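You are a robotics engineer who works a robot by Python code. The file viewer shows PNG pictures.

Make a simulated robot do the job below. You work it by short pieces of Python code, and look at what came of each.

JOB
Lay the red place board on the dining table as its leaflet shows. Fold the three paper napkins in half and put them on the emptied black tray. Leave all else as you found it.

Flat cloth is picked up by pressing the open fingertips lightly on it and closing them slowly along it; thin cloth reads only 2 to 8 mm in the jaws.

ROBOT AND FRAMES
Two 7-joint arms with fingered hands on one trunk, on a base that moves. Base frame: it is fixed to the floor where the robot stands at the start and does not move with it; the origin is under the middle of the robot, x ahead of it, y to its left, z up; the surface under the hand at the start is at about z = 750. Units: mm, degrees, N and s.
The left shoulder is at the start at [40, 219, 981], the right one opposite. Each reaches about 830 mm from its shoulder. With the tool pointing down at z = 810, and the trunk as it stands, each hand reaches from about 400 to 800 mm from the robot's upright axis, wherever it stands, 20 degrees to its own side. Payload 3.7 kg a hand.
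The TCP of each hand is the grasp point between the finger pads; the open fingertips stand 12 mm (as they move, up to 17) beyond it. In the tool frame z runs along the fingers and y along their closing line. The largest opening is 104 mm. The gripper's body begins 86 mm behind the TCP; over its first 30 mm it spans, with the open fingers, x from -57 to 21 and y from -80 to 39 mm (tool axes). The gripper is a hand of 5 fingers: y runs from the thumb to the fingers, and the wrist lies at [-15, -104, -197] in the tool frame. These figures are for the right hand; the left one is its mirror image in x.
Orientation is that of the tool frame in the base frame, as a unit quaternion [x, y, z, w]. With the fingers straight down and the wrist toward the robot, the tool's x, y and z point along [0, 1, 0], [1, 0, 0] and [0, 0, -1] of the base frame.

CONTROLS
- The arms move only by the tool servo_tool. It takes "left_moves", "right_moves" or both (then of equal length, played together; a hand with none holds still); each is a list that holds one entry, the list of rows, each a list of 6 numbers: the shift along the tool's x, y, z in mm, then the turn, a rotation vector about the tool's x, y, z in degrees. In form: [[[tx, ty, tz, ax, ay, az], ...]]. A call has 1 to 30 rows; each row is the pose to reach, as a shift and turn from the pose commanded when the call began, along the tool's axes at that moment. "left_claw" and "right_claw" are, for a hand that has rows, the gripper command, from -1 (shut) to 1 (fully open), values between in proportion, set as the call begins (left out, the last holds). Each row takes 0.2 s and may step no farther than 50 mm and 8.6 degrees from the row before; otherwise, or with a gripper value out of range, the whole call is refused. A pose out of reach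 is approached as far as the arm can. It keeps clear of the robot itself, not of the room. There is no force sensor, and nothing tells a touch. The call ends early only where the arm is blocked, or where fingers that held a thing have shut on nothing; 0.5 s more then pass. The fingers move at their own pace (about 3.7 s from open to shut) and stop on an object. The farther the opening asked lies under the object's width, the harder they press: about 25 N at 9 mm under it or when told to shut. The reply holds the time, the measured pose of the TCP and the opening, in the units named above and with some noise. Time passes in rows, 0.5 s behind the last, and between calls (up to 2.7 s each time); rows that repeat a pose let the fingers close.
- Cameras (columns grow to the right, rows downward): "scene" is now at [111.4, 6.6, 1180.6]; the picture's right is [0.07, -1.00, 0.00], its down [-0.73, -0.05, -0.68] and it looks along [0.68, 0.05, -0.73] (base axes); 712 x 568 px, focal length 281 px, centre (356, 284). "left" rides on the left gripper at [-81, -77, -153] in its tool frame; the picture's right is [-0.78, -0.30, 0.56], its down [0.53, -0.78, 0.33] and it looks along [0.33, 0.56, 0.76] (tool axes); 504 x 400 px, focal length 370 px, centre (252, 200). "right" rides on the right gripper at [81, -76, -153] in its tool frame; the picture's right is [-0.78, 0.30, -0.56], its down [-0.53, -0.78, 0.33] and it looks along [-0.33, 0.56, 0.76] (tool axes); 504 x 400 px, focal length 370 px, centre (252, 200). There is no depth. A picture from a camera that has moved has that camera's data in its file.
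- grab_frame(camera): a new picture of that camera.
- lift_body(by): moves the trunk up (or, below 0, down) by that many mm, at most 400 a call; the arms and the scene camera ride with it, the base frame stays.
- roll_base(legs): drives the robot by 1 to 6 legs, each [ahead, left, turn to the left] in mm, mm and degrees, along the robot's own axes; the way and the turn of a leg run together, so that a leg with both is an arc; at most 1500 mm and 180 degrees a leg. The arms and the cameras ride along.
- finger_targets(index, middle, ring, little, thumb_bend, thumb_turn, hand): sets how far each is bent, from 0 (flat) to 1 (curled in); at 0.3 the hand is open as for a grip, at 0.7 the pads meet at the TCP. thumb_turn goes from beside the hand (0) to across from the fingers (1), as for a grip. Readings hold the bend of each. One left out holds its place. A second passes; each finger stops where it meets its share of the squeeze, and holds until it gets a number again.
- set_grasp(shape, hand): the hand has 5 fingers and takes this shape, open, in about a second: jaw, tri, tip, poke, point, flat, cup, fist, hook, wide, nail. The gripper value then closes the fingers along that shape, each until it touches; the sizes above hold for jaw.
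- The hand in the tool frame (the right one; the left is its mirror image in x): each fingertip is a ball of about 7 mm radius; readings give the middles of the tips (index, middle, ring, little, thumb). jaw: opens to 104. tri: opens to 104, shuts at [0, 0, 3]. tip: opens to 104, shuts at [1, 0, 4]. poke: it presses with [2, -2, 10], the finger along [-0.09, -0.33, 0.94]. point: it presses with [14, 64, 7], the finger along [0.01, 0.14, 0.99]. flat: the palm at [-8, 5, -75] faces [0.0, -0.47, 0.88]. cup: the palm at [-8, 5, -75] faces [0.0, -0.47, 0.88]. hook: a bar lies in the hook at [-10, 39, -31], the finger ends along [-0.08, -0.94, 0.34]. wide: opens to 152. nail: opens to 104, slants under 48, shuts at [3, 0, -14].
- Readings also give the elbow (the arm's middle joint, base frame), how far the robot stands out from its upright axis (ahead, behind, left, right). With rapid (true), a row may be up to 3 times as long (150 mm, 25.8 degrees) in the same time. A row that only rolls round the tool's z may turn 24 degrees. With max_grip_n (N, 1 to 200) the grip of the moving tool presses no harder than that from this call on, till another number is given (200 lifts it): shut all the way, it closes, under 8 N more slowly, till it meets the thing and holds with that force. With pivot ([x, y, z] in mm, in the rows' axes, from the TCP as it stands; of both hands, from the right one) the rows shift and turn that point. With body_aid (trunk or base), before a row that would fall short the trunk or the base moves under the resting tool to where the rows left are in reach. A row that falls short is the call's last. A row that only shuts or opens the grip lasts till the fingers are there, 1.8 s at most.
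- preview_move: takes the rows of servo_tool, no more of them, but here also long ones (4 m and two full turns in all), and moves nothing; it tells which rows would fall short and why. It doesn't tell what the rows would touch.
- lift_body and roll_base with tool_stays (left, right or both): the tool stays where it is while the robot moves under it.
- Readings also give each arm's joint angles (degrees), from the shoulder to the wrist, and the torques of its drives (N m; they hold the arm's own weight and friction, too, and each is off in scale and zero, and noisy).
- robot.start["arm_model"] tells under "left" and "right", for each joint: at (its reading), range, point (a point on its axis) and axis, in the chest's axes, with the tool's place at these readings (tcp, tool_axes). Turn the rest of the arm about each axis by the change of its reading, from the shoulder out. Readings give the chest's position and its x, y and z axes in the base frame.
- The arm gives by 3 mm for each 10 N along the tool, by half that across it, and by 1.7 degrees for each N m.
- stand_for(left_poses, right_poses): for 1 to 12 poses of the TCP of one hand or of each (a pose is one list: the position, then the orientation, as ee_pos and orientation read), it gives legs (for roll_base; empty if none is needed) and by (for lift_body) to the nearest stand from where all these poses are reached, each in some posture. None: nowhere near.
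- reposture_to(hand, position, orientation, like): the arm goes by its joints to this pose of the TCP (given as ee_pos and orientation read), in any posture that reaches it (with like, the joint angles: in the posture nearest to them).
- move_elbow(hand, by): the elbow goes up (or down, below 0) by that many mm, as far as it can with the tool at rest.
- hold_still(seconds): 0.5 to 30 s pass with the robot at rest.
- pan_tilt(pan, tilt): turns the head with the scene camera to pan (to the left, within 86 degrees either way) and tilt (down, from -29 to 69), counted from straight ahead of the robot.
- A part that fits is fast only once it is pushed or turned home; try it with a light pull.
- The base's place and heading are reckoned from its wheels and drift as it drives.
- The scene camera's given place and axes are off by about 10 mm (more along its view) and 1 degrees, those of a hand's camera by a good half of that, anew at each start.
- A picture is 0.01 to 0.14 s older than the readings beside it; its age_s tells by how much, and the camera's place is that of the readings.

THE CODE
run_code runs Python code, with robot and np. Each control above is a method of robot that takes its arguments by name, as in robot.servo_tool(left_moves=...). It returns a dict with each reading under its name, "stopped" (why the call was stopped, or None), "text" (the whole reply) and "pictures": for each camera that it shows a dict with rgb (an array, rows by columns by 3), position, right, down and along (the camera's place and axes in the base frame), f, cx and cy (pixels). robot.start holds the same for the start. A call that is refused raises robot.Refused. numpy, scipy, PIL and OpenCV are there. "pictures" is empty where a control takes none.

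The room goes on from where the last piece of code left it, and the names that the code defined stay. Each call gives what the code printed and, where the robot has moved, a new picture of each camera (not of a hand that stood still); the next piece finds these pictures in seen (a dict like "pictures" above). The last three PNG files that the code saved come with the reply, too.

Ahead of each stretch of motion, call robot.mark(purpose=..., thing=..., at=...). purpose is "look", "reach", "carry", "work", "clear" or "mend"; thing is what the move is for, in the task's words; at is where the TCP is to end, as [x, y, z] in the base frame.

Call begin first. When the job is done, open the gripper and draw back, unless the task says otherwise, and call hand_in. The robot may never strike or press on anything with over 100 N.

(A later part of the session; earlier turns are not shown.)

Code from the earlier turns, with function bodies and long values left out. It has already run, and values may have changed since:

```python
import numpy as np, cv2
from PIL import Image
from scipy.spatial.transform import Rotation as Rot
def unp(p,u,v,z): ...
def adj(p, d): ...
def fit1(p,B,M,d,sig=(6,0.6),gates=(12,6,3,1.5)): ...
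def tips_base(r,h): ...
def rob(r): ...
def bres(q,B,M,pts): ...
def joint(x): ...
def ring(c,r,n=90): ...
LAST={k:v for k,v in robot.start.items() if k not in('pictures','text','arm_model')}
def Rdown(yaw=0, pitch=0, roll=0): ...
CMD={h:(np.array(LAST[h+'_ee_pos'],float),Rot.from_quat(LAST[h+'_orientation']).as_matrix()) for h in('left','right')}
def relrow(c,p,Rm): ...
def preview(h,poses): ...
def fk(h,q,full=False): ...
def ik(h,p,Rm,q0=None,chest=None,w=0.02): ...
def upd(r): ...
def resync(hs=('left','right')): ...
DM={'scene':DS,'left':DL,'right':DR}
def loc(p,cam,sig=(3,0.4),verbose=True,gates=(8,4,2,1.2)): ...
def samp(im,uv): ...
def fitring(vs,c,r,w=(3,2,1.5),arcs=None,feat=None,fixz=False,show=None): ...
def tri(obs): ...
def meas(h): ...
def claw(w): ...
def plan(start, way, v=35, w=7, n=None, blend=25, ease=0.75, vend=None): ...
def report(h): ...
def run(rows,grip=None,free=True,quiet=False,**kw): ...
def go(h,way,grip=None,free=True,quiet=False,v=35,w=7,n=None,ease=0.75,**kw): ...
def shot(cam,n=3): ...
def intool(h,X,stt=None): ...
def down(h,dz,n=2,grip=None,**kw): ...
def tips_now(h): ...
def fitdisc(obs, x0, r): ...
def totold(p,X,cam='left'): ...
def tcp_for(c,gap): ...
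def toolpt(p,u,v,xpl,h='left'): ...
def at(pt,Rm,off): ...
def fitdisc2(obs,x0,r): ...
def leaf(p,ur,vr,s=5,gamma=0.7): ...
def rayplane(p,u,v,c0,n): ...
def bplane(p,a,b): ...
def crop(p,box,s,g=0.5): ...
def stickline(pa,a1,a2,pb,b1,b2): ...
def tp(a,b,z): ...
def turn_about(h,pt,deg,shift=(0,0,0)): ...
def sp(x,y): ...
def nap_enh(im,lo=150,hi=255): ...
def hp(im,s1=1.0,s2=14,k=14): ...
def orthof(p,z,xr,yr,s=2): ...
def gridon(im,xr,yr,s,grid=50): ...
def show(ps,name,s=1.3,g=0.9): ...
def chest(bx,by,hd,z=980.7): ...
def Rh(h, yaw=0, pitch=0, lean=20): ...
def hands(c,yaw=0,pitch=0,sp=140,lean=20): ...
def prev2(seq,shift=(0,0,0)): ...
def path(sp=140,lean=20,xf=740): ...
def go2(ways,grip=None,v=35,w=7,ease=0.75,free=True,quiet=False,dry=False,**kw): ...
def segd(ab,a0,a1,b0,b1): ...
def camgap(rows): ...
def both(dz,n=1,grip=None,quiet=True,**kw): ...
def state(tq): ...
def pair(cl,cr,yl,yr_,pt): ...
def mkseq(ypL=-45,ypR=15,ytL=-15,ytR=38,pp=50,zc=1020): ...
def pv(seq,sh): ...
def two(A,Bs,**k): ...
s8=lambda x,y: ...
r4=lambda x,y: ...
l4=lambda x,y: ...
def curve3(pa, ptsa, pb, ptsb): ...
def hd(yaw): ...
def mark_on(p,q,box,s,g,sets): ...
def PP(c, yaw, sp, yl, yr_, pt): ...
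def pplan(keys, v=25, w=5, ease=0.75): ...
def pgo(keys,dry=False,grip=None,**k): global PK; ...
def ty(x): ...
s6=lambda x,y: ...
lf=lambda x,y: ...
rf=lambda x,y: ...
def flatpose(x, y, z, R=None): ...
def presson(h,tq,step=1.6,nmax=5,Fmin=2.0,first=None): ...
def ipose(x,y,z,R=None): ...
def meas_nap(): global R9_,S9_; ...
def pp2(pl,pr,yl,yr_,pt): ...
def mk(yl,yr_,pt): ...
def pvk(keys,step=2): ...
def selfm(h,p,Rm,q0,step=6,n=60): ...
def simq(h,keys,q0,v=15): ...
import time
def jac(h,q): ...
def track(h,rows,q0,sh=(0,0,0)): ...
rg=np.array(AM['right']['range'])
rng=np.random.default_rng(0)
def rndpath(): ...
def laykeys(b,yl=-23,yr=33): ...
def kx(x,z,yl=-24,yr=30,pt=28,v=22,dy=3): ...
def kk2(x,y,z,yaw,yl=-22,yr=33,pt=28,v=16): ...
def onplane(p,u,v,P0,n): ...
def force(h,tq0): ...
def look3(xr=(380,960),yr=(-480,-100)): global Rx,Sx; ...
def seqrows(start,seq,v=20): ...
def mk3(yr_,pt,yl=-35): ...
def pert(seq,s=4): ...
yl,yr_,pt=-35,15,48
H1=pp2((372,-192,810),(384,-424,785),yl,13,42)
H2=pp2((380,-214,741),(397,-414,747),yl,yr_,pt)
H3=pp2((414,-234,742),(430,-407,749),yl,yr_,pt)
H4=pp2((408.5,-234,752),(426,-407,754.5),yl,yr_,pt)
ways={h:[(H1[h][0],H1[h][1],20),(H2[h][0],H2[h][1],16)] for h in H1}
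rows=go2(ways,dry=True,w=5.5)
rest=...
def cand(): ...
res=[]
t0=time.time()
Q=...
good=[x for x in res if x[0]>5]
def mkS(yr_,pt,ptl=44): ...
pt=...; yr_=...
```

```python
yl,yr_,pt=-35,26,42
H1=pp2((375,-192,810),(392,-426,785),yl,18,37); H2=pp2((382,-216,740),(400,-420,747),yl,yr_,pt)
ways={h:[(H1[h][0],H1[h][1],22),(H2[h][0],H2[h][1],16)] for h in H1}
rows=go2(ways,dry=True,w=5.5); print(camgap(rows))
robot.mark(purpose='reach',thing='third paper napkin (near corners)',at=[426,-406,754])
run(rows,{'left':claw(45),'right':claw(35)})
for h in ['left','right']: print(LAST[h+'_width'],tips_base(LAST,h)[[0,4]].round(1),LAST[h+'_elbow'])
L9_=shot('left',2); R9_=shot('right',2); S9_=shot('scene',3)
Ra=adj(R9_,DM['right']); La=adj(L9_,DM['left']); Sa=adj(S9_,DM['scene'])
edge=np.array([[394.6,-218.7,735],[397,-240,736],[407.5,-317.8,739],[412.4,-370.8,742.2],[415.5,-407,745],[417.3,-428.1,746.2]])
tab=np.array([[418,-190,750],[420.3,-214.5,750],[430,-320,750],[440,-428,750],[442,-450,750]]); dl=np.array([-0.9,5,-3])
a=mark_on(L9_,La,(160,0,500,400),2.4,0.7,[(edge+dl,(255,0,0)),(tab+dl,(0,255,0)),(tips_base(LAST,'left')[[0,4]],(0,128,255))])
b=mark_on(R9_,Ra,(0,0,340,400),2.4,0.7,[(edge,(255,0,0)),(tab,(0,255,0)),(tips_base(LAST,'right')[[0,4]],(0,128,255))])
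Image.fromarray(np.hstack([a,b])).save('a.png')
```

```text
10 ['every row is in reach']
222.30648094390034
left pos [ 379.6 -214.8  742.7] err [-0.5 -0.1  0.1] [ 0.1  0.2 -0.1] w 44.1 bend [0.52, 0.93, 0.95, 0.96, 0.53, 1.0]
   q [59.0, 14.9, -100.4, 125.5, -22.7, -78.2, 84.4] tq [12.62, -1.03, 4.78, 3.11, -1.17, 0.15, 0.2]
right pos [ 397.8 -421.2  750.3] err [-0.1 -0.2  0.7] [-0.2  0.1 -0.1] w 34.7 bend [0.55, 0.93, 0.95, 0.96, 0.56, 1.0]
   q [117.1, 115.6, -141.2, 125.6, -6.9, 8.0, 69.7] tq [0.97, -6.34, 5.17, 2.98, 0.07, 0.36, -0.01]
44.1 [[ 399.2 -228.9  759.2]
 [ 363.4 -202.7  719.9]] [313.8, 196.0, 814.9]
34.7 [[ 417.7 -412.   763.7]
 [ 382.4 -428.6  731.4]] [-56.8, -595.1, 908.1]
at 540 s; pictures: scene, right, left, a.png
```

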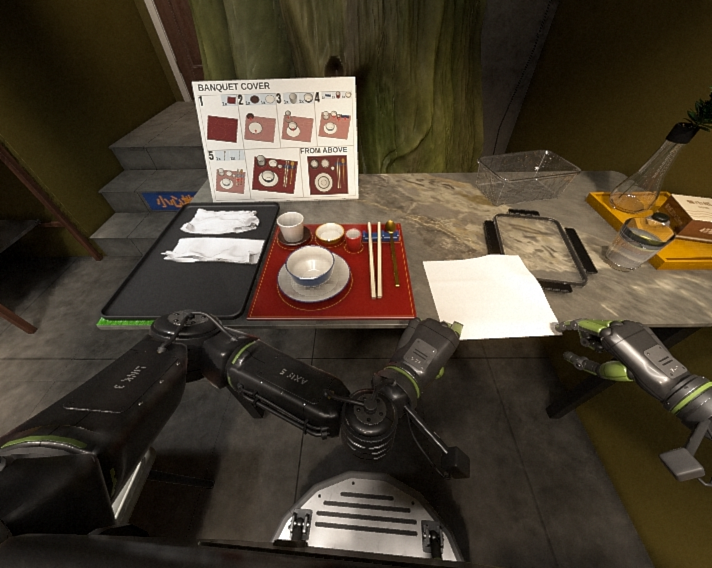

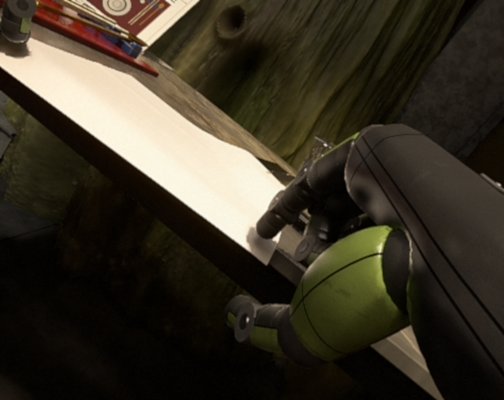

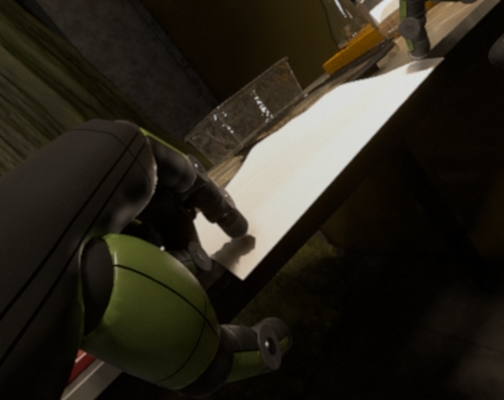

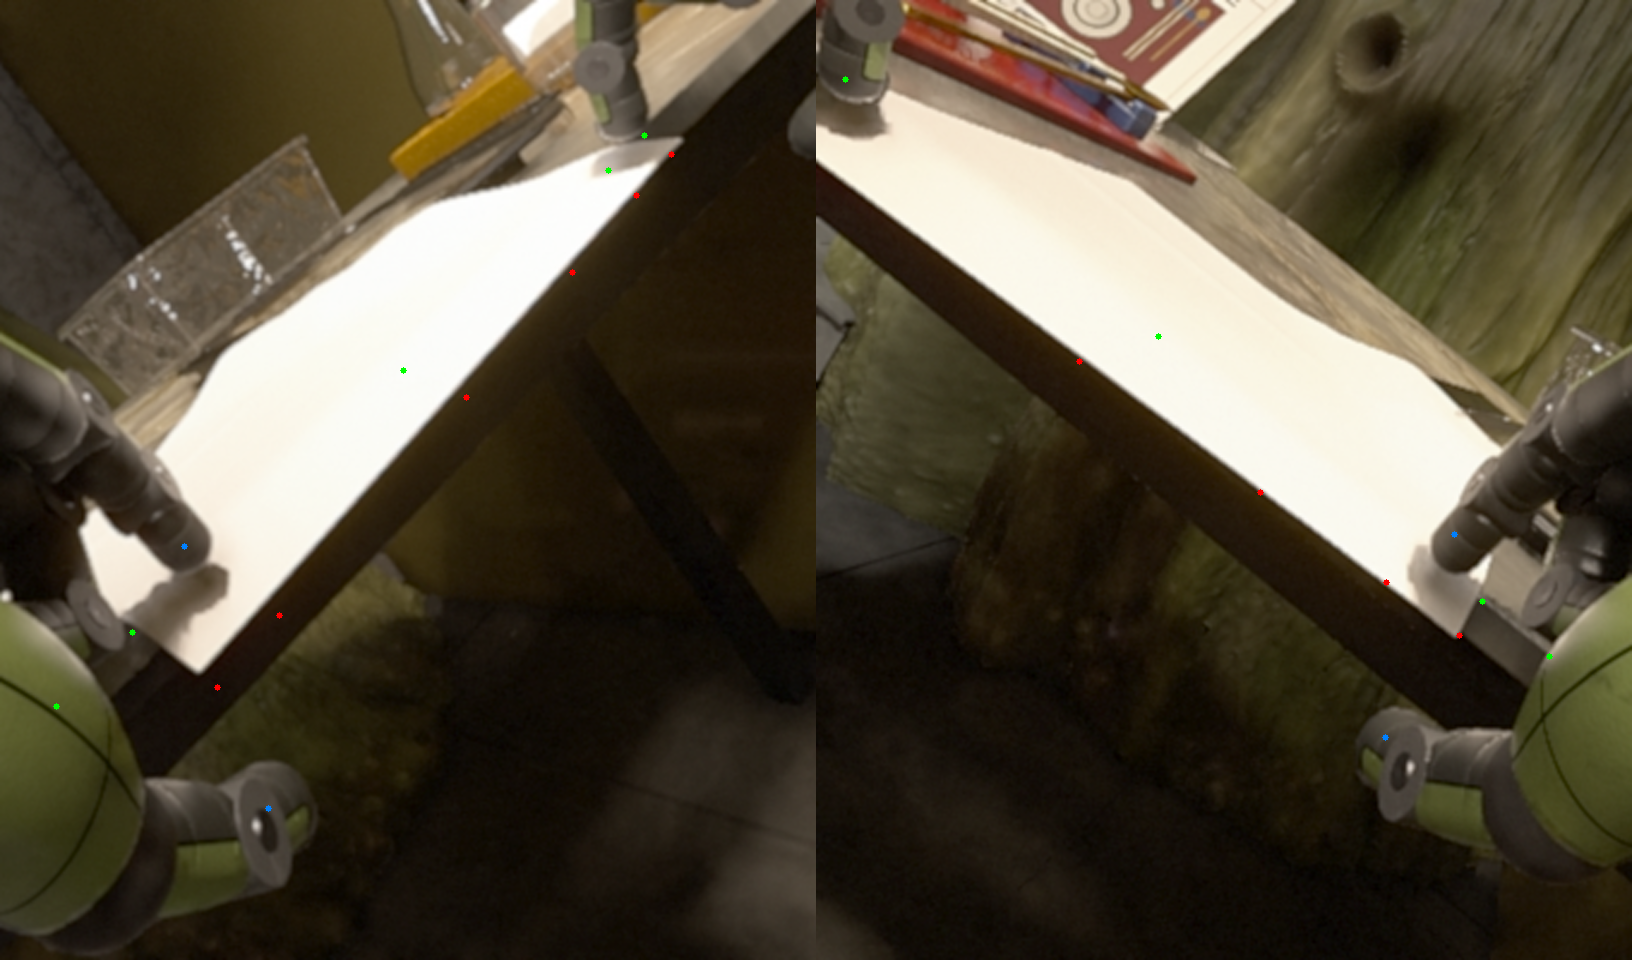

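```python
for z in (733,735,737,739,741,743): print(z,unp(La,243.3,280,z).round(1), (np.array([393.2,-213.5,733])+(z-733)/12*np.array([-6.7,2.8,12])).round(1))
for z in (747,749,751): print('table',z,unp(La,160+131/2.4,622/2.4,z).round(1))
```

```text
733 [ 405.5 -214.1  733. ] [ 393.2 -213.5  733. ]
735 [ 400.1 -213.5  735. ] [ 392.1 -213.   735. ]
737 [ 394.7 -213.   737. ] [ 391.  -212.6  737. ]
739 [ 389.4 -212.4  739. ] [ 389.8 -212.1  739. ]
741 [ 384.  -211.8  741. ] [ 388.7 -211.6  741. ]
743 [ 378.6 -211.2  743. ] [ 387.6 -211.2  743. ]
table 747 [ 427.7 -211.5  747. ]
table 749 [ 420.3 -210.9  749. ]
table 751 [ 412.9 -210.3  751. ]
at 540 s; pictures: none, as the robot has not moved
```

```python
H3=pp2((408,-235,745),(430,-406,749),yl,yr_,pt)
go2({h:[(H3[h][0],H3[h][1],9)] for h in H3},grip={'left':claw(36),'right':claw(31)},free=False)
for h in ['left','right']: print(LAST[h+'_width'],tips_base(LAST,h)[[0,4]].round(1),LAST[h+'_elbow'])
L9_=shot('left',2); R9_=shot('right',2)
Image.fromarray(np.hstack([crop(L9_,(130,130,380,400),3.2,0.7),crop(R9_,(130,130,380,400),3.2,0.7)])).save('a.png')
```

```text
left pos [ 406.4 -233.4  747.8] err [0.3 0.3 0.2] [ 0.1  0.2 -0.1] w 35.9 bend [0.56, 0.93, 0.95, 0.96, 0.57, 1.0]
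   q [61.5, 12.5, -98.4, 120.0, -19.2, -74.7, 85.0] tq [12.54, -2.04, 5.65, 2.31, -1.27, 0.02, 0.16]
right pos [ 428.6 -406.2  751.9] err [0.7 0.8 0.3] [-0.2  0.1 -0.1] w 28.5 bend [0.57, 0.93, 0.95, 0.96, 0.59, 1.0]
   q [63.4, 97.9, -99.2, 124.0, 85.7, 20.4, -12.8] tq [3.96, 4.66, 5.22, 2.01, -0.1, 1.2, -0.03]
35.9 [[ 423.7 -245.   761.1]
 [ 391.6 -222.7  728.6]] [323.1, 183.0, 826.8]
28.5 [[ 445.9 -398.2  763.2]
 [ 415.2 -413.   734.6]] [25.0, -620.8, 987.0]
at 544 s; pictures: scene, right, left, a.png
```

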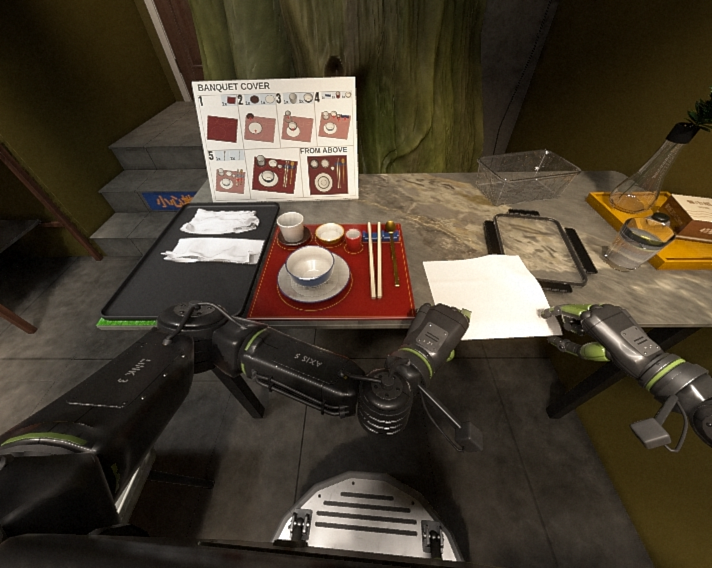

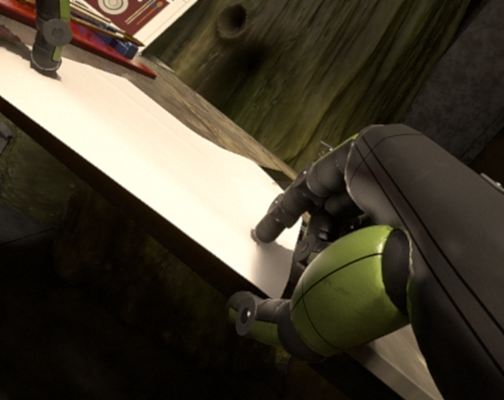

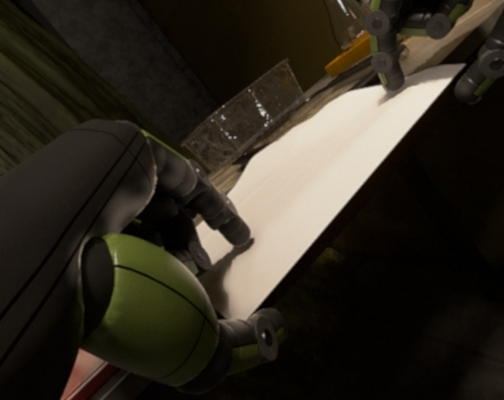

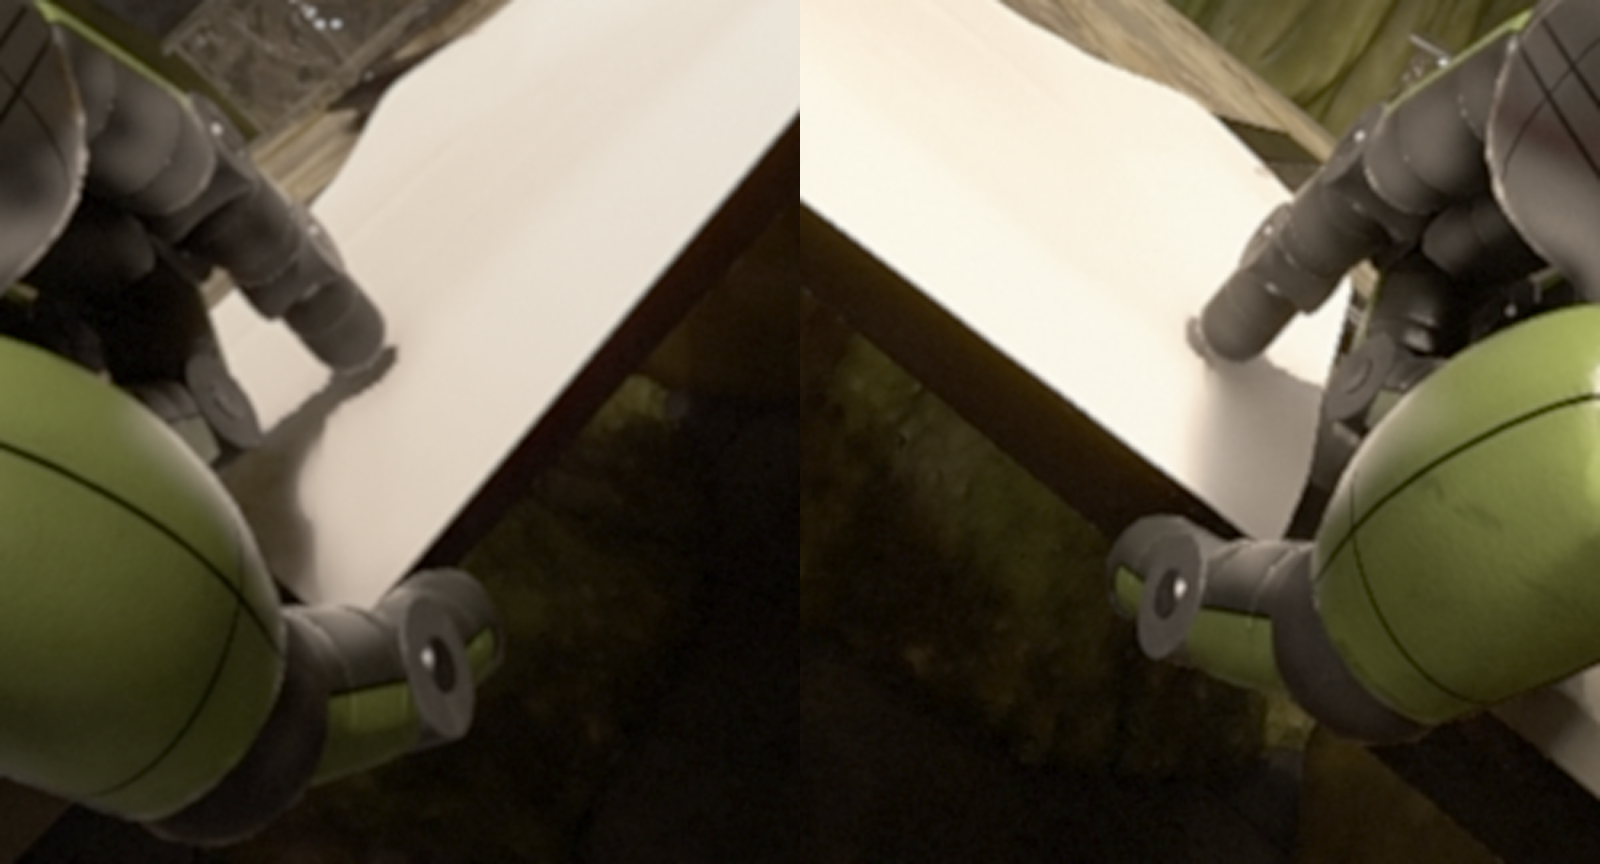

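```python
cl2=np.array([405.5,-235,755.]); cr2=np.array([428,-406,757.]); H4=pp2(cl2,cr2,yl,yr_,pt)
rows={h:[(CMD[h][0]+(H4[h][0]-CMD[h][0])*s,H4[h][1]) for s in [0.15,0.45,0.75,0.95,1,1,1]] for h in H4}
run(rows,{'left':-1,'right':-1},free=False,max_grip_n=12)
for h in ['left','right']: print(LAST[h+'_width'],LAST[h+'_fingertips'][0],LAST[h+'_fingertips'][4],LAST[h+'_elbow'])
L9_=shot('left',2); R9_=shot('right',2)
Image.fromarray(np.vstack([np.hstack([crop(L9_,(160,170,360,350),4,0.7),crop(R9_,(160,170,360,350),4,0.7)]),np.hstack([crop(L9_,(371,0,504,100),6,0.7),crop(R9_,(0,0,133,100),6,0.7),np.zeros((600,4,3),np.uint8)])])).save('a.png')
d=cl2-cr2; SP=float(np.linalg.norm(d[:2])); PK=list((cl2+cr2)/2)+[float(np.degrees(np.arctan2(-d[0],d[1]))),SP,yl,yr_,pt]; print(PK)
```

```text
left pos [ 404.1 -233.7  757.4] err [ 0.5 -0.  -0.2] [ 0.1  0.2 -0.1] w 0.0 bend [0.69, 0.93, 0.95, 0.96, 0.7, 1.0]
   q [62.0, 12.3, -97.5, 121.2, -17.8, -75.8, 83.9] tq [13.0, -1.05, 5.35, 2.79, -1.2, 0.19, 0.18]
right pos [ 425.8 -407.1  759.8] err [-0.1 -0.1  0.2] [-0.2  0.1 -0.1] w 0.0 bend [0.7, 0.94, 0.96, 0.98, 0.7, 1.0]
   q [63.7, 99.2, -98.3, 125.1, 85.3, 19.3, -11.8] tq [3.72, 4.18, 5.31, 1.35, -0.11, 1.03, -0.09]
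0.0 [-2.0, 3.6, 4.4] [0.0, -10.4, 4.6] [324.9, 181.9, 829.9]
0.0 [2.5, 3.6, 3.7] [-1.0, -9.3, 4.4] [18.1, -619.9, 991.0]
[np.float64(416.75), np.float64(-320.5), np.float64(756.0), 7.49585763972986, 172.4739110706312, -35, 26, 42]
at 548 s; pictures: scene, right, left, a.png
```

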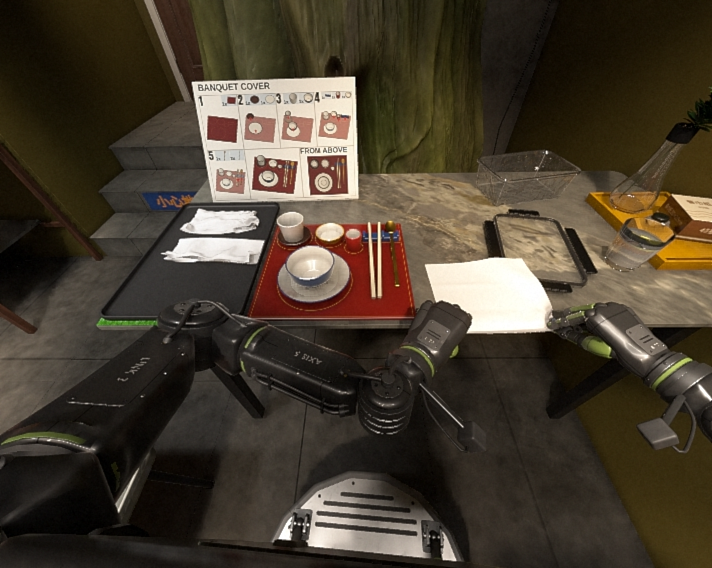

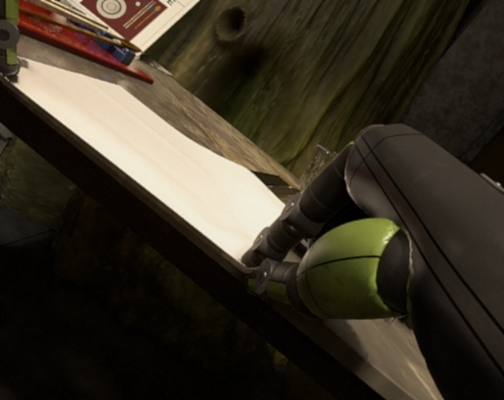

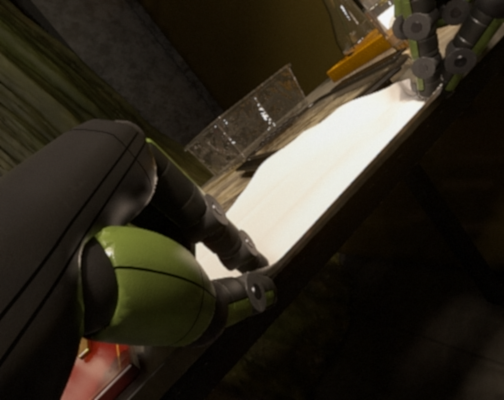

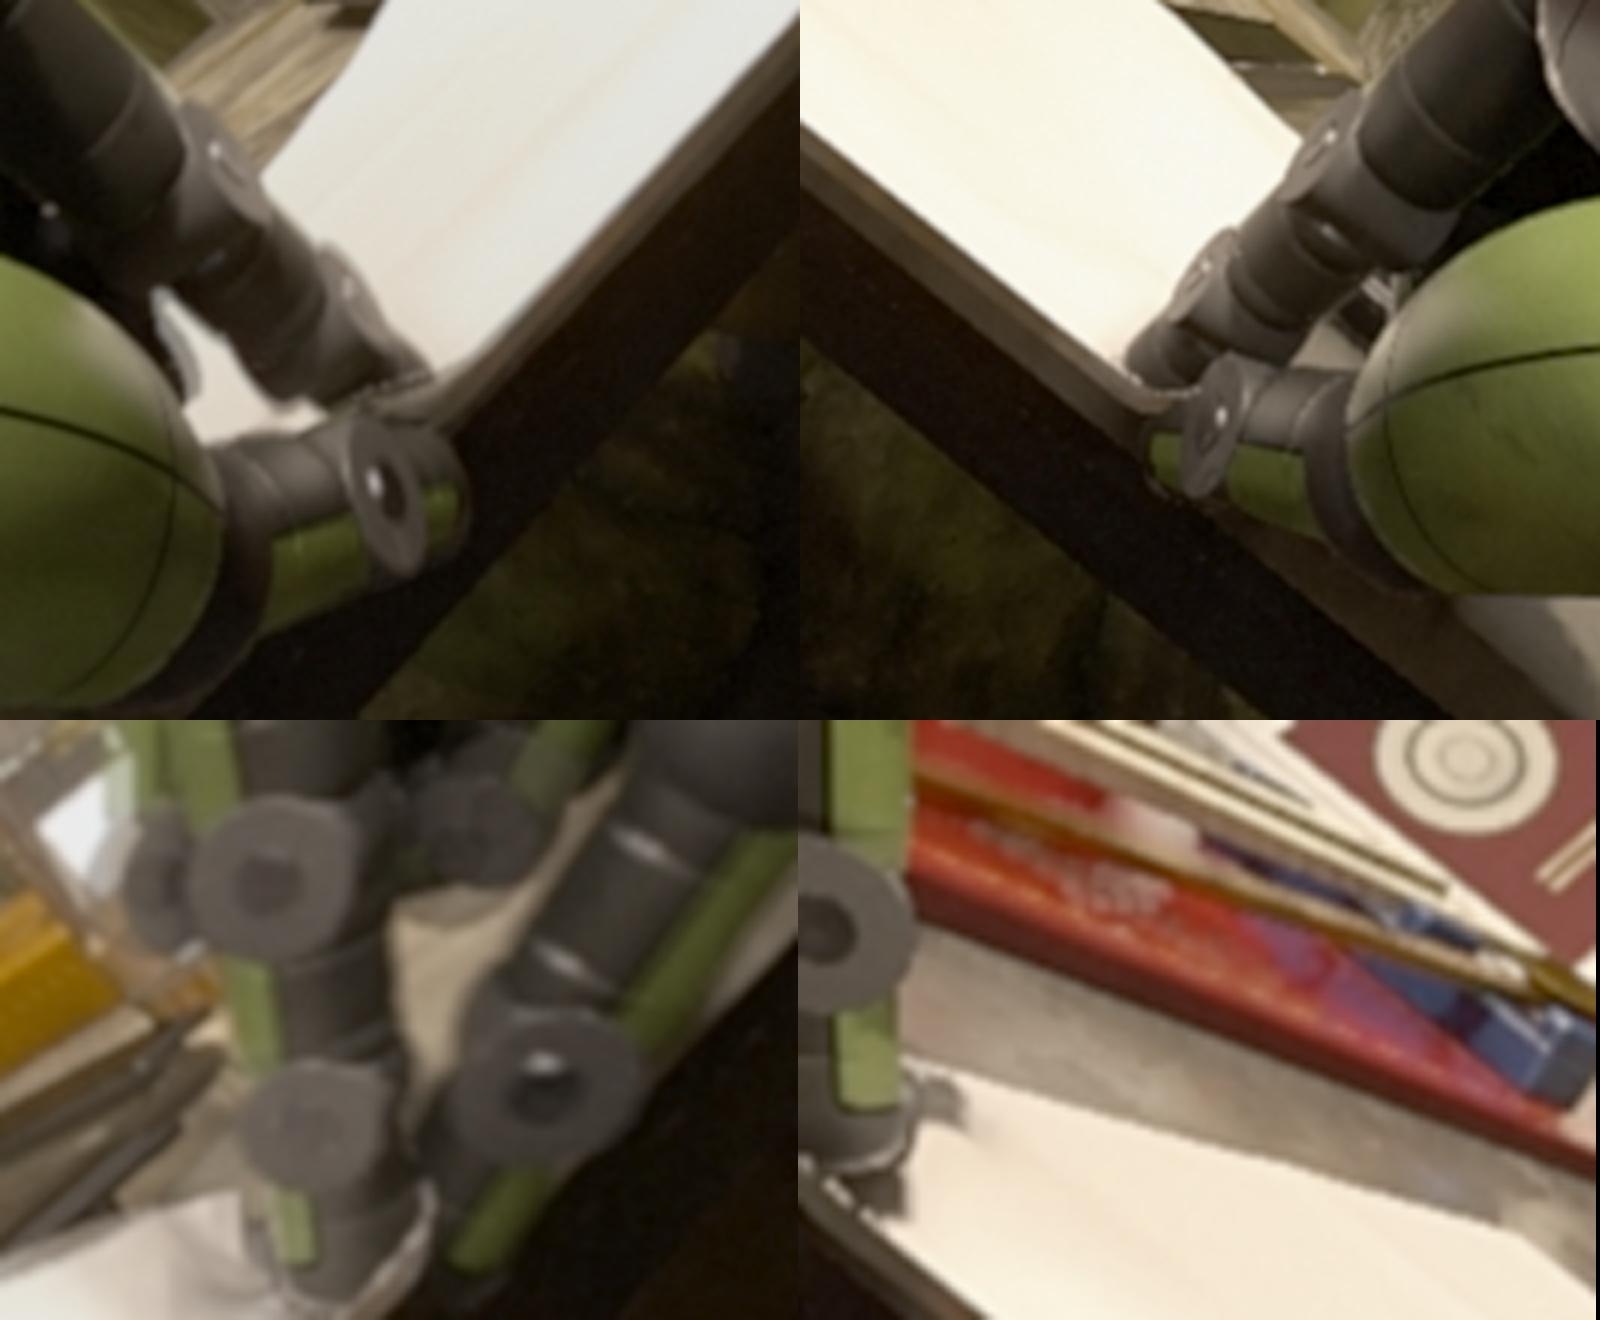

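```python
kk=[[426,-320,788,6.5,SP,-35,24,34,12],[472,-314,860,5,SP,-35,28,30,20],[505,-290,1015,4,SP,-34,28,28,26]]
tail=[[485,-60,1018,3.6,SP,-30,28,28,32],[450,148,1015,3.6,SP,-25,29,28,32]]
rows=pplan([PK]+kk+tail); n=len(rows['left']); idx=list(range(0,n,2))[-29:]+[n-1]
t=robot.preview_move(**{h+'_moves':[[relrow(CMD[h],*rows[h][i]) for i in idx]] for h in rows})['text']; t=[x[:200] for x in t.split('\n') if 'fingertips' not in x]; print(n,t,camgap(rows))
for h in ['left','right']:
    Q=track(h,rows[h],LAST[h+'_joint angles']); print(np.minimum(Q-rg[:,0],rg[:,1]-Q).min(0).round(0),np.abs(np.diff(Q,axis=0)).max().round(0))
print(Q[::3].round(0))
if t==['every row is in reach']:
    robot.mark(purpose='carry',thing='third paper napkin',at=[505,-290,1015])
    r=pgo(kk)
    for h in ['left','right']: print(LAST[h+'_fingertips'][0],LAST[h+'_fingertips'][4])
    print(pvk(tail,1))
```

```text
29 ['every row is in reach'] 157.97017106395828
[74. 34. 50. 19. 65. 37. 89.] 7.0
[ 58. -54.  49.  16. -48.  98. 108.] 26.0
[[ 64.  99. -98. 125.  88.  17. -13.]
 [ 40. 101. -63. 128. 144.   7. -59.]
 [  6. 108. -22. 123. 160.   0. -63.]
 [ -0. 119.  -8. 119. 167.  -6. -56.]
 [ -1. 129.  -1. 113. 172. -13. -49.]
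 [ -3. 140.   6. 115. 177.  -9. -43.]
 [ -7. 153.  15. 121. 184.   1. -35.]
 [ -8. 168.  24. 121. 192.   8. -28.]
 [ -7. 183.  32. 116. 202.   9. -21.]
 [ -3. 199.  36. 107. 211.   5. -14.]]
left pos [ 498.6 -203.8 1017.5] err [ 1.  -0.7 -0.6] [ 0.3 -0.3 -0.2] w 0.0 bend [0.7, 1.0, 1.0, 1.0, 0.7, 1.0]
   q [96.8, 12.1, -65.8, 103.5, 48.2, -76.5, 56.0] tq [15.65, 2.1, 5.99, -1.06, -1.14, 0.27, 0.18]
right pos [ 510.3 -375.8 1017.7] err [ 0.7  1.  -0.4] [-0.  -0.  -0.1] w 0.0 bend [0.72, 1.0, 1.0, 1.0, 0.7, 1.0]
   q [-2.5, 123.0, 10.9, 109.4, 138.1, -21.7, -16.1] tq [7.92, 8.81, 5.3, -4.26, -0.24, 1.08, -0.07]
[-3.1, 2.8, 4.0] [-0.8, -9.6, 3.8]
[3.3, -5.0, 1.2] [-9.6, 1.1, 1.2]
(16, ['right hand would fall short: row 11, 12, 13, 14, 15, 16 (row 11: joint 2 at its end (1 is at the shoulder); short by 7.0 mm and 0.0 degrees; the last '])
at 556 s; pictures: scene, right, left
```

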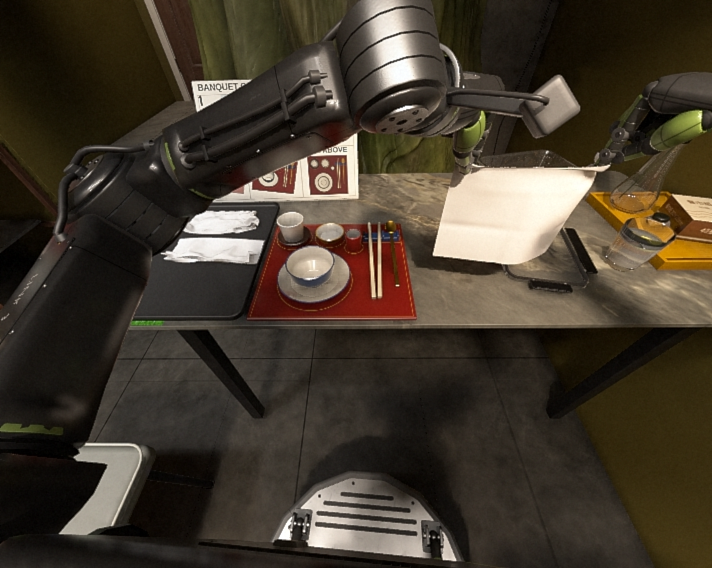

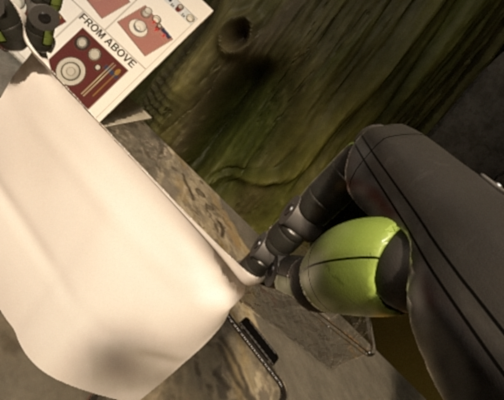

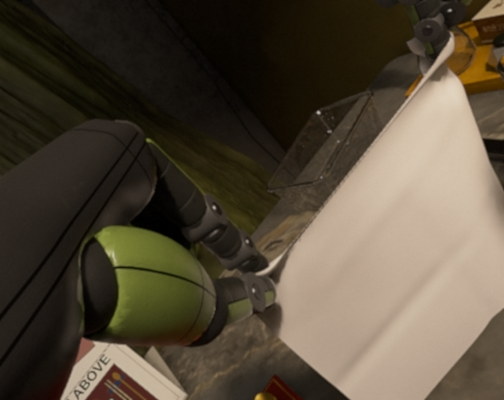

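```python
def toeq(H,b):
    c=np.array(LAST['robot x, y, heading']); Rz=Rot.from_euler('z',c[2]-b[2],degrees=True).as_matrix()
    return {h:(np.r_[c[:2],0]+Rz@(H[h][0]-np.r_[b[0],b[1],0]),Rz@H[h][1]) for h in H}
def lay3(yl,yr):
    return [[x,ty(x)+6,z,3.6,SP,yl,yr,28] for x,z in [(425,1015),(412,955),(428,928),(478,892),(529,846),(513,826),(485,808),(457,790),(440,771)]]
cur={h:CMD[h] for h in CMD}
for b,yl_,yr_ in [((10,60,15),-20,36),((10,60,20),-18,38),((0,60,25),-14,40),((0,40,25),-14,40),((20,70,20),-18,38)]:
    S=[toeq(PP(k[:3],*k[3:]),b) for k in lay3(yl_,yr_)]
    o=[x[:170] for x in pv(S,(0,0,0))]
    ms=[]
    for h in ['left','right']:
        Q=track(h,plan(CMD[h],[H[h] for H in S],v=15,w=4),LAST[h+'_joint angles']); ms.append((np.minimum(Q-rg[:,0],rg[:,1]-Q).min(0).round(0).tolist(),Q[-1].round(0).tolist()))
    print(b,o,ms)
```

```text
(10, 60, 15) ['right hand would fall short: row 1, 2, 3, 4, 5, 6, 7, 8, 9 (row 1: joint 2 at its end (1 is at the shoulder); short by 44.0 mm and 1.0 degrees; another posture of the arm'] [([74.0, 36.0, 82.0, 21.0, 76.0, 38.0, 116.0], [47.0, 73.0, -57.0, 120.0, 56.0, -25.0, 21.0]), ([34.0, -76.0, 118.0, 17.0, -25.0, 64.0, 146.0], [-31.0, 223.0, 19.0, 124.0, 189.0, 51.0, 23.0])]
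(10, 60, 20) ['right hand would fall short: row 1, 2, 3, 4, 5, 6, 7, 8, 9 (row 1: joint 2 at its end (1 is at the shoulder); short by 14.0 mm and 1.0 degrees; another posture of the arm'] [([74.0, 36.0, 82.0, 23.0, 80.0, 39.0, 116.0], [50.0, 64.0, -58.0, 117.0, 55.0, -30.0, 20.0]), ([32.0, -72.0, 121.0, 13.0, -24.0, 60.0, 147.0], [-34.0, 219.0, 15.0, 129.0, 188.0, 55.0, 22.0])]
(0, 60, 25) ['right hand would fall short: row 8, 9 (row 8: joint 1, 2 at its end (1 is at the shoulder); short by 32.0 mm and 0.0 degrees; another posture of the arm reaches the last '] [([74.0, 36.0, 82.0, 27.0, 87.0, 39.0, 116.0], [54.0, 54.0, -61.0, 113.0, 49.0, -35.0, 25.0]), ([28.0, -64.0, 127.0, 11.0, -22.0, 56.0, 148.0], [-38.0, 211.0, 10.0, 131.0, 186.0, 59.0, 18.0])]
(0, 40, 25) ['right hand would fall short: row 2, 6, 7, 8, 9 (row 2: joint 2 at its end (1 is at the shoulder); short by 31.0 mm and 0.0 degrees; another posture of the arm reaches the'] [([74.0, 36.0, 82.0, 29.0, 84.0, 39.0, 116.0], [54.0, 56.0, -60.0, 111.0, 54.0, -32.0, 19.0]), ([29.0, -68.0, 126.0, 14.0, -24.0, 60.0, 147.0], [-37.0, 215.0, 11.0, 128.0, 188.0, 55.0, 20.0])]
(20, 70, 20) ['right hand would fall short: row 1, 2, 3, 4, 5, 6, 7, 8, 9 (row 1: joint 2 at its end (1 is at the shoulder); short by 9.0 mm and 0.0 degrees; another posture of the arm '] [([74.0, 36.0, 82.0, 20.0, 81.0, 39.0, 116.0], [49.0, 65.0, -58.0, 120.0, 51.0, -30.0, 25.0]), ([33.0, -72.0, 121.0, 11.0, -25.0, 58.0, 146.0], [-33.0, 219.0, 16.0, 131.0, 189.0, 57.0, 22.0])]
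at 556 s; pictures: scene
```

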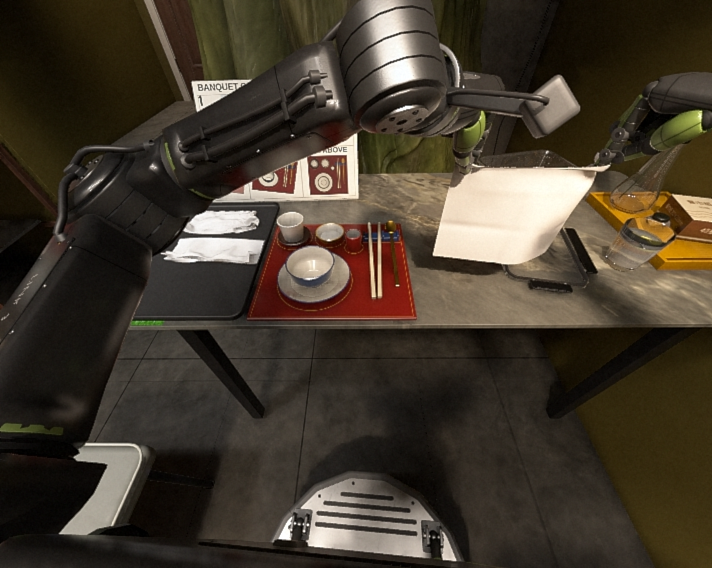

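```python
for x,z,yr_ in [(505,1015,28),(470,1015,28),(450,1015,28)]:
    H=PP((x,-290,z),4,SP,-34,yr_,28); q=track('right',plan(CMD['right'],[H['right']],v=10),LAST['right_joint angles'])[-1]
    print(x,z,yr_)
    for q,e in selfm('right',*H['right'],q,step=16,n=25): print('   ',q,e)
```

```text
505 1015 28
    [ -1. 130.   4. 109. 161. -18. -36.] [  72. -549. 1182.]
    [ -2. 127.   7. 109. 149. -19. -26.] [  73. -560. 1169.]
    [ -3. 123.  11. 109. 138. -22. -16.] [  76. -571. 1153.]
    [ -5. 118.  17. 109. 127. -25.  -8.] [  80. -583. 1132.]
    [ -9. 114.  24. 109. 118. -30.  -2.] [  86. -594. 1109.]
    [-15. 109.  34. 109. 112. -35.   2.] [  94. -602. 1086.]
    [-24. 106.  45. 109. 107. -39.   5.] [ 102. -607. 1067.]
    [-33. 104.  57. 109. 104. -42.   6.] [ 108. -610. 1052.]
    [-43. 103.  68. 109. 101. -45.   7.] [ 114. -611. 1039.]
    [-53. 102.  80. 109.  99. -47.   8.] [ 120. -612. 1028.]
    [-64. 102.  92. 109.  97. -50.   8.] [ 125. -612. 1018.]
470 1015 28
    [  9. 130.  -3. 116. 159. -18. -34.] [  37. -552. 1180.]
    [  9. 126.  -0. 116. 148. -20. -23.] [  39. -563. 1166.]
    [  9. 122.   3. 116. 136. -22. -14.] [  42. -575. 1149.]
    [  8. 117.   7. 116. 125. -26.  -5.] [  47. -588. 1127.]
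    [  5. 111.  13. 116. 116. -32.   1.] [  56. -600. 1100.]
    [ -0. 106.  22. 116. 110. -37.   5.] [  66. -609. 1074.]
    [ -8. 102.  33. 116. 105. -42.   8.] [  75. -614. 1054.]
    [-18. 100.  45. 116. 103. -45.   9.] [  82. -616. 1040.]
    [-28.  99.  57. 116. 101. -47.   9.] [  87. -618. 1030.]
    [-39.  98.  68. 116. 100. -49.  10.] [  92. -618. 1022.]
    [-49.  97.  80. 116.  99. -50.  10.] [  96. -618. 1015.]
    [-60.  97.  92. 116.  98. -52.  10.] [  99. -618. 1009.]
450 1015 28
    [ 14. 130.  -7. 119. 158. -18. -33.] [  17. -552. 1178.]
    [ 15. 126.  -5. 119. 147. -20. -23.] [  19. -563. 1163.]
    [ 15. 122.  -2. 119. 136. -23. -13.] [  22. -576. 1145.]
    [ 16. 117.   1. 119. 125. -27.  -4.] [  28. -590. 1122.]
    [ 14. 110.   6. 119. 115. -33.   3.] [  38. -603. 1092.]
    [ 11. 104.  14. 119. 108. -40.   7.] [  51. -613. 1063.]
    [  3. 100.  25. 119. 104. -44.   9.] [  62. -618. 1041.]
    [ -7.  97.  36. 119. 102. -47.  10.] [  69. -620. 1028.]
    [-17.  96.  48. 119. 101. -49.  10.] [  74. -620. 1020.]
    [-28.  95.  59. 119. 100. -51.  11.] [  78. -621. 1014.]
    [-39.  95.  71. 119.  99. -52.  11.] [  80. -621. 1009.]
    [-50.  95.  83. 119.  99. -53.  11.] [  83. -621. 1005.]
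    [-61.  94.  94. 119.  98. -54.  11.] [  86. -621. 1002.]
at 556 s; pictures: none, as the robot has not moved
```

```python
for x,y,z,yr_,pt in [(420,-300,985,28,28),(440,-300,975,28,34),(460,-300,975,28,42),(440,-330,960,28,28)]:
    H=PP((x,y,z),4,SP,-34,yr_,pt); q=track('right',plan(CMD['right'],[H['right']],v=10,w=3),LAST['right_joint angles'])[-1]
    print((x,y,z,yr_,pt),q.round(0),[t[:100] for t in pv([H],(0,0,0))])
    for q,e in selfm('right',*H['right'],q,step=24,n=20): print('   ',q,e)
```

```text
(420, -300, 985, 28, 28) [ 28. 120. -17. 126. 134. -21. -15.] ['every row is in reach']
    [ 25. 126. -18. 126. 150. -18. -30.] [ -11. -567. 1152.]
    [ 28. 120. -17. 126. 134. -21. -15.] [  -9. -583. 1125.]
    [ 33. 112. -17. 126. 118. -29.  -3.] [  -0. -602. 1086.]
    [ 43. 103. -20. 126. 108. -38.   5.] [  16. -617. 1039.]
    [ 58.  98. -31. 126. 103. -45.   7.] [  29. -622. 1010.]
    [ 75.  95. -46. 126. 101. -48.   8.] [  37. -623.  996.]
    [ 92.  94. -62. 126. 100. -50.   9.] [  41. -624.  987.]
    [110.  94. -79. 126.  99. -51.   9.] [  45. -624.  982.]
    [127.  94. -95. 126.  98. -52.   9.] [  48. -624.  977.]
    [ 144.   94. -112.  126.   98.  -54.    9.] [  51. -624.  971.]
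    [ 162.   95. -128.  126.   97.  -55.   10.] [  56. -624.  964.]
(440, -300, 975, 28, 34) [ 27. 116. -20. 126. 131. -13. -18.] ['every row is in reach']
    [ 24. 120. -20. 126. 148. -11. -34.] [   2. -585. 1125.]
    [ 27. 116. -20. 126. 131. -13. -18.] [   3. -594. 1106.]
    [ 33. 110. -22. 126. 115. -19.  -5.] [   7. -607. 1075.]
    [ 44. 103. -28. 126. 105. -27.   3.] [  16. -617. 1037.]
    [ 60.  99. -40. 126. 101. -33.   5.] [  24. -622. 1010.]
    [ 77.  97. -55. 126.  98. -36.   6.] [  30. -623.  994.]
    [ 95.  96. -71. 126.  97. -38.   7.] [  34. -624.  984.]
    [112.  95. -88. 126.  96. -40.   7.] [  38. -624.  976.]
    [ 129.   96. -104.  126.   95.  -42.    7.] [  42. -624.  968.]
    [ 147.   96. -120.  126.   94.  -44.    8.] [  46. -623.  958.]
    [ 165.   98. -136.  126.   92.  -47.    8.] [  53. -622.  945.]
(460, -300, 975, 28, 42) [ 30. 110. -25. 126. 129.  -6. -22.] ['every row is in reach']
    [ 26. 113. -23. 126. 163.  -4. -55.] [  13. -602. 1091.]
    [ 27. 112. -24. 126. 146.  -5. -38.] [  14. -604. 1084.]
    [ 30. 110. -25. 126. 129.  -6. -22.] [  14. -608. 1074.]
    [ 35. 106. -28. 126. 113. -10.  -7.] [  16. -613. 1055.]
    [ 46. 102. -35. 126. 103. -15.   0.] [  19. -619. 1028.]
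    [ 62.  99. -49. 126.  98. -20.   3.] [  24. -622. 1006.]
    [ 80.  97. -64. 126.  96. -23.   4.] [  28. -623.  991.]
    [ 97.  96. -80. 126.  94. -25.   5.] [  31. -624.  980.]
    [115.  96. -97. 126.  93. -27.   5.] [  34. -624.  970.]
    [ 132.   97. -113.  126.   92.  -30.    5.] [  38. -623.  959.]
    [ 150.   98. -129.  126.   91.  -32.    5.] [  43. -622.  946.]
    [ 168.  101. -143.  126.   89.  -37.    5.] [  52. -619.  925.]
(440, -330, 960, 28, 28) [ 27. 114. -21. 121. 132. -23. -22.] ['every row is in reach']
    [ 23. 120. -20. 121. 149. -19. -36.] [   5. -584. 1127.]
    [ 27. 114. -21. 121. 132. -23. -22.] [   7. -598. 1098.]
    [ 36. 107. -23. 121. 118. -30. -10.] [  12. -612. 1058.]
    [ 49. 101. -32. 121. 110. -37.  -5.] [  21. -620. 1023.]
    [ 66.  97. -46. 121. 106. -41.  -3.] [  29. -623. 1002.]
    [ 84.  96. -61. 121. 104. -44.  -2.] [  33. -624.  990.]
    [101.  95. -78. 121. 103. -46.  -1.] [  37. -624.  981.]
    [119.  95. -94. 121. 101. -47.  -1.] [  41. -624.  973.]
    [ 136.   95. -110.  121.  100.  -49.   -0.] [  44. -624.  965.]
    [ 154.   96. -126.  121.   99.  -51.    0.] [  49. -623.  956.]
at 556 s; pictures: scene
```

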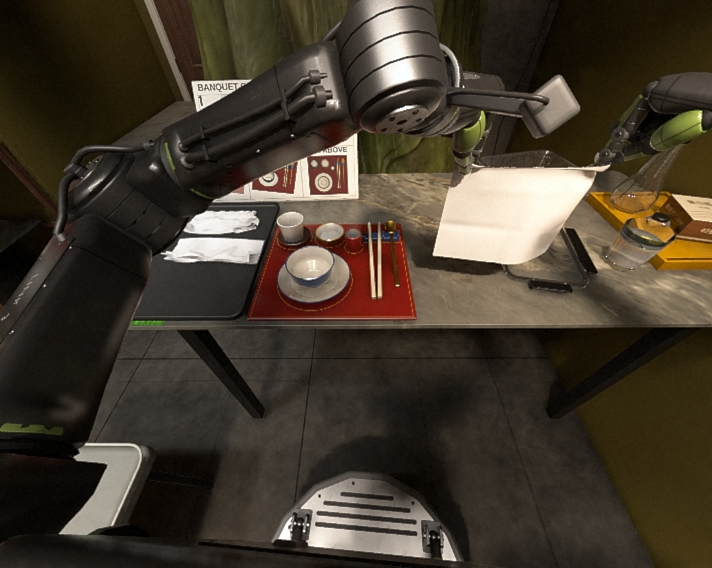

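```python
robot.mark(purpose='carry',thing='third paper napkin (right elbow down for the way across)',at=[430,-308,972])
r=pgo([[430,-308,972,4,SP,-34,28,30,20]])
print(LAST['right_elbow'])
q=np.array(LAST['right_joint angles']); M_=selfm('right',*CMD['right'],q,step=24,n=20)
for a,e in M_: print('   ',a,e)
for h in ['left','right']: print(LAST[h+'_fingertips'][0],LAST[h+'_fingertips'][4])
```

```text
left pos [ 422.8 -221.8  975.3] err [ 0.3 -0.8  0.3] [-0.2  0.1 -0.1] w 0.0 bend [0.7, 1.0, 1.0, 1.0, 0.7, 1.0]
   q [94.5, 9.2, -70.1, 118.8, 39.4, -85.6, 71.2] tq [14.1, 1.33, 4.88, -2.01, -0.99, 0.16, 0.13]
right pos [ 435.  -393.8  975. ] err [ 0.5  1.  -0. ] [ 0.1 -0.1 -0.2] w 0.0 bend [0.72, 1.0, 1.0, 1.0, 0.7, 1.0]
   q [28.8, 117.4, -20.1, 125.3, 130.6, -18.9, -16.0] tq [3.11, 8.89, 5.56, -3.91, -0.03, 0.96, -0.05]
[-3.0, -589.0, 1110.1]
    [ 25. 122. -20. 125. 147. -16. -31.] [  -4. -579. 1133.]
    [ 29. 117. -20. 125. 131. -19. -16.] [  -3. -593. 1107.]
    [ 36. 109. -22. 125. 116. -27.  -4.] [   4. -608. 1069.]
    [ 48. 102. -29. 125. 107. -34.   2.] [  15. -618. 1030.]
    [ 64.  98. -42. 125. 103. -40.   4.] [  24. -622. 1005.]
    [ 82.  96. -57. 125. 101. -43.   5.] [  31. -624.  991.]
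    [ 99.  95. -73. 125.  99. -45.   5.] [  35. -624.  982.]
    [117.  95. -90. 125.  98. -46.   6.] [  39. -624.  974.]
    [ 134.   95. -106.  125.   97.  -48.    6.] [  43. -624.  966.]
    [ 152.   96. -122.  125.   96.  -50.    6.] [  48. -624.  957.]
    [ 169.   98. -138.  125.   95.  -53.    7.] [  55. -622.  944.]
[-3.1, 2.8, 4.0] [-0.8, -9.6, 3.8]
[3.3, -5.0, 1.2] [-9.6, 1.1, 1.2]
at 558 s; pictures: scene, right, left
```

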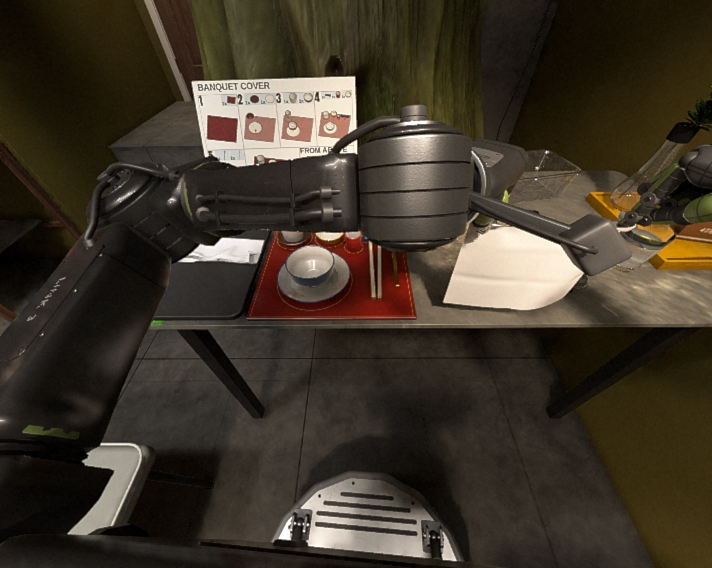

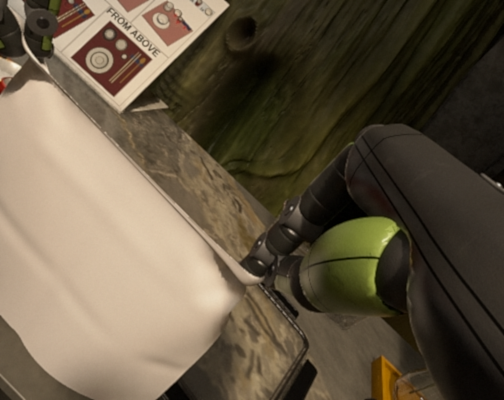

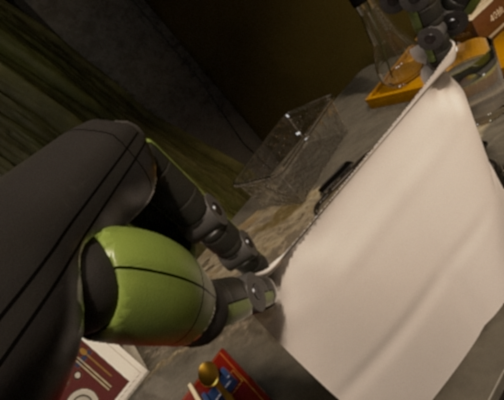

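```python
car=[[485,-250,985,4,SP,-33,28,28,25],[490,-120,1018,3.6,SP,-31,28,28,32],[450,148,1015,3.6,SP,-25,29,28,32]]
for q0 in ([82,96,-57,125,101,-43,5],[99,95,-73,125,99,-45,5],[117,95,-90,125,98,-46,6],[134,95,-106,125,97,-48,6]):
    Q=track('right',pplan([PK]+[k[:8] for k in car],v=15)['right'],q0); print(q0,np.minimum(Q-rg[:,0],rg[:,1]-Q).min(0).round(0),np.abs(np.diff(Q,axis=0)).max().round(0),Q[-1].round(0))
r=robot.move_elbow(hand='right',by=-130); upd(r); print(r['stopped'],r['right_joint angles'],r['right_elbow'],meas('right')[0]-CMD['right'][0]); print(r['text'][:300])
for h in ['left','right']: print(LAST[h+'_fingertips'][0],LAST[h+'_fingertips'][4])
resync(['right'])
pgo(car,dry=True)
```

```text
[82, 96, -57, 125, 101, -43, 5] [ 66.  28.  76.  19.  65.  31. 102.] 4.0 [104.   5. -71. 106.  47. -84.  70.]
[99, 95, -73, 125, 99, -45, 5] [58. 31. 68. 19. 66. 38. 96.] 3.0 [112.   8. -79. 106.  52. -77.  76.]
[117, 95, -90, 125, 98, -46, 6] [48. 32. 56. 19. 67. 46. 89.] 4.0 [122.   9. -89. 106.  58. -69.  83.]
[134, 95, -106, 125, 97, -48, 6] [36. 31. 39. 19. 67. 55. 84.] 4.0 [131.   8. -98. 106.  62. -60.  88.]
None [88.4, 95.8, -62.5, 124.9, 100.3, -44.1, 5.1] [34.0, -620.9, 986.1] [0.22957236 0.24846188 0.36891109]
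time_s: 560.7
left_ee_pos: [423.0, -221.5, 975.0]
left_orientation: [0.853, 0.453, 0.12, 0.229]
left_width: 0.0
left_shape: tip
left_bend: [0.7, 1.0, 1.0, 1.0, 0.7, 1.0]
left_fingertips: [[-3.1, 2.8, 4.0], [7.8, -1.5, -59.2], [25.3, -4.2, -66.0], [36.5, -6.3, -69.8], [-0.8, -9.6, 3.8]]
left_joint an
[-3.1, 2.8, 4.0] [-0.8, -9.6, 3.8]
[3.3, -5.0, 1.2] [-9.6, 1.1, 1.2]
18 ['every row is in reach'] 157.97017106395828
at 561 s; pictures: scene
```

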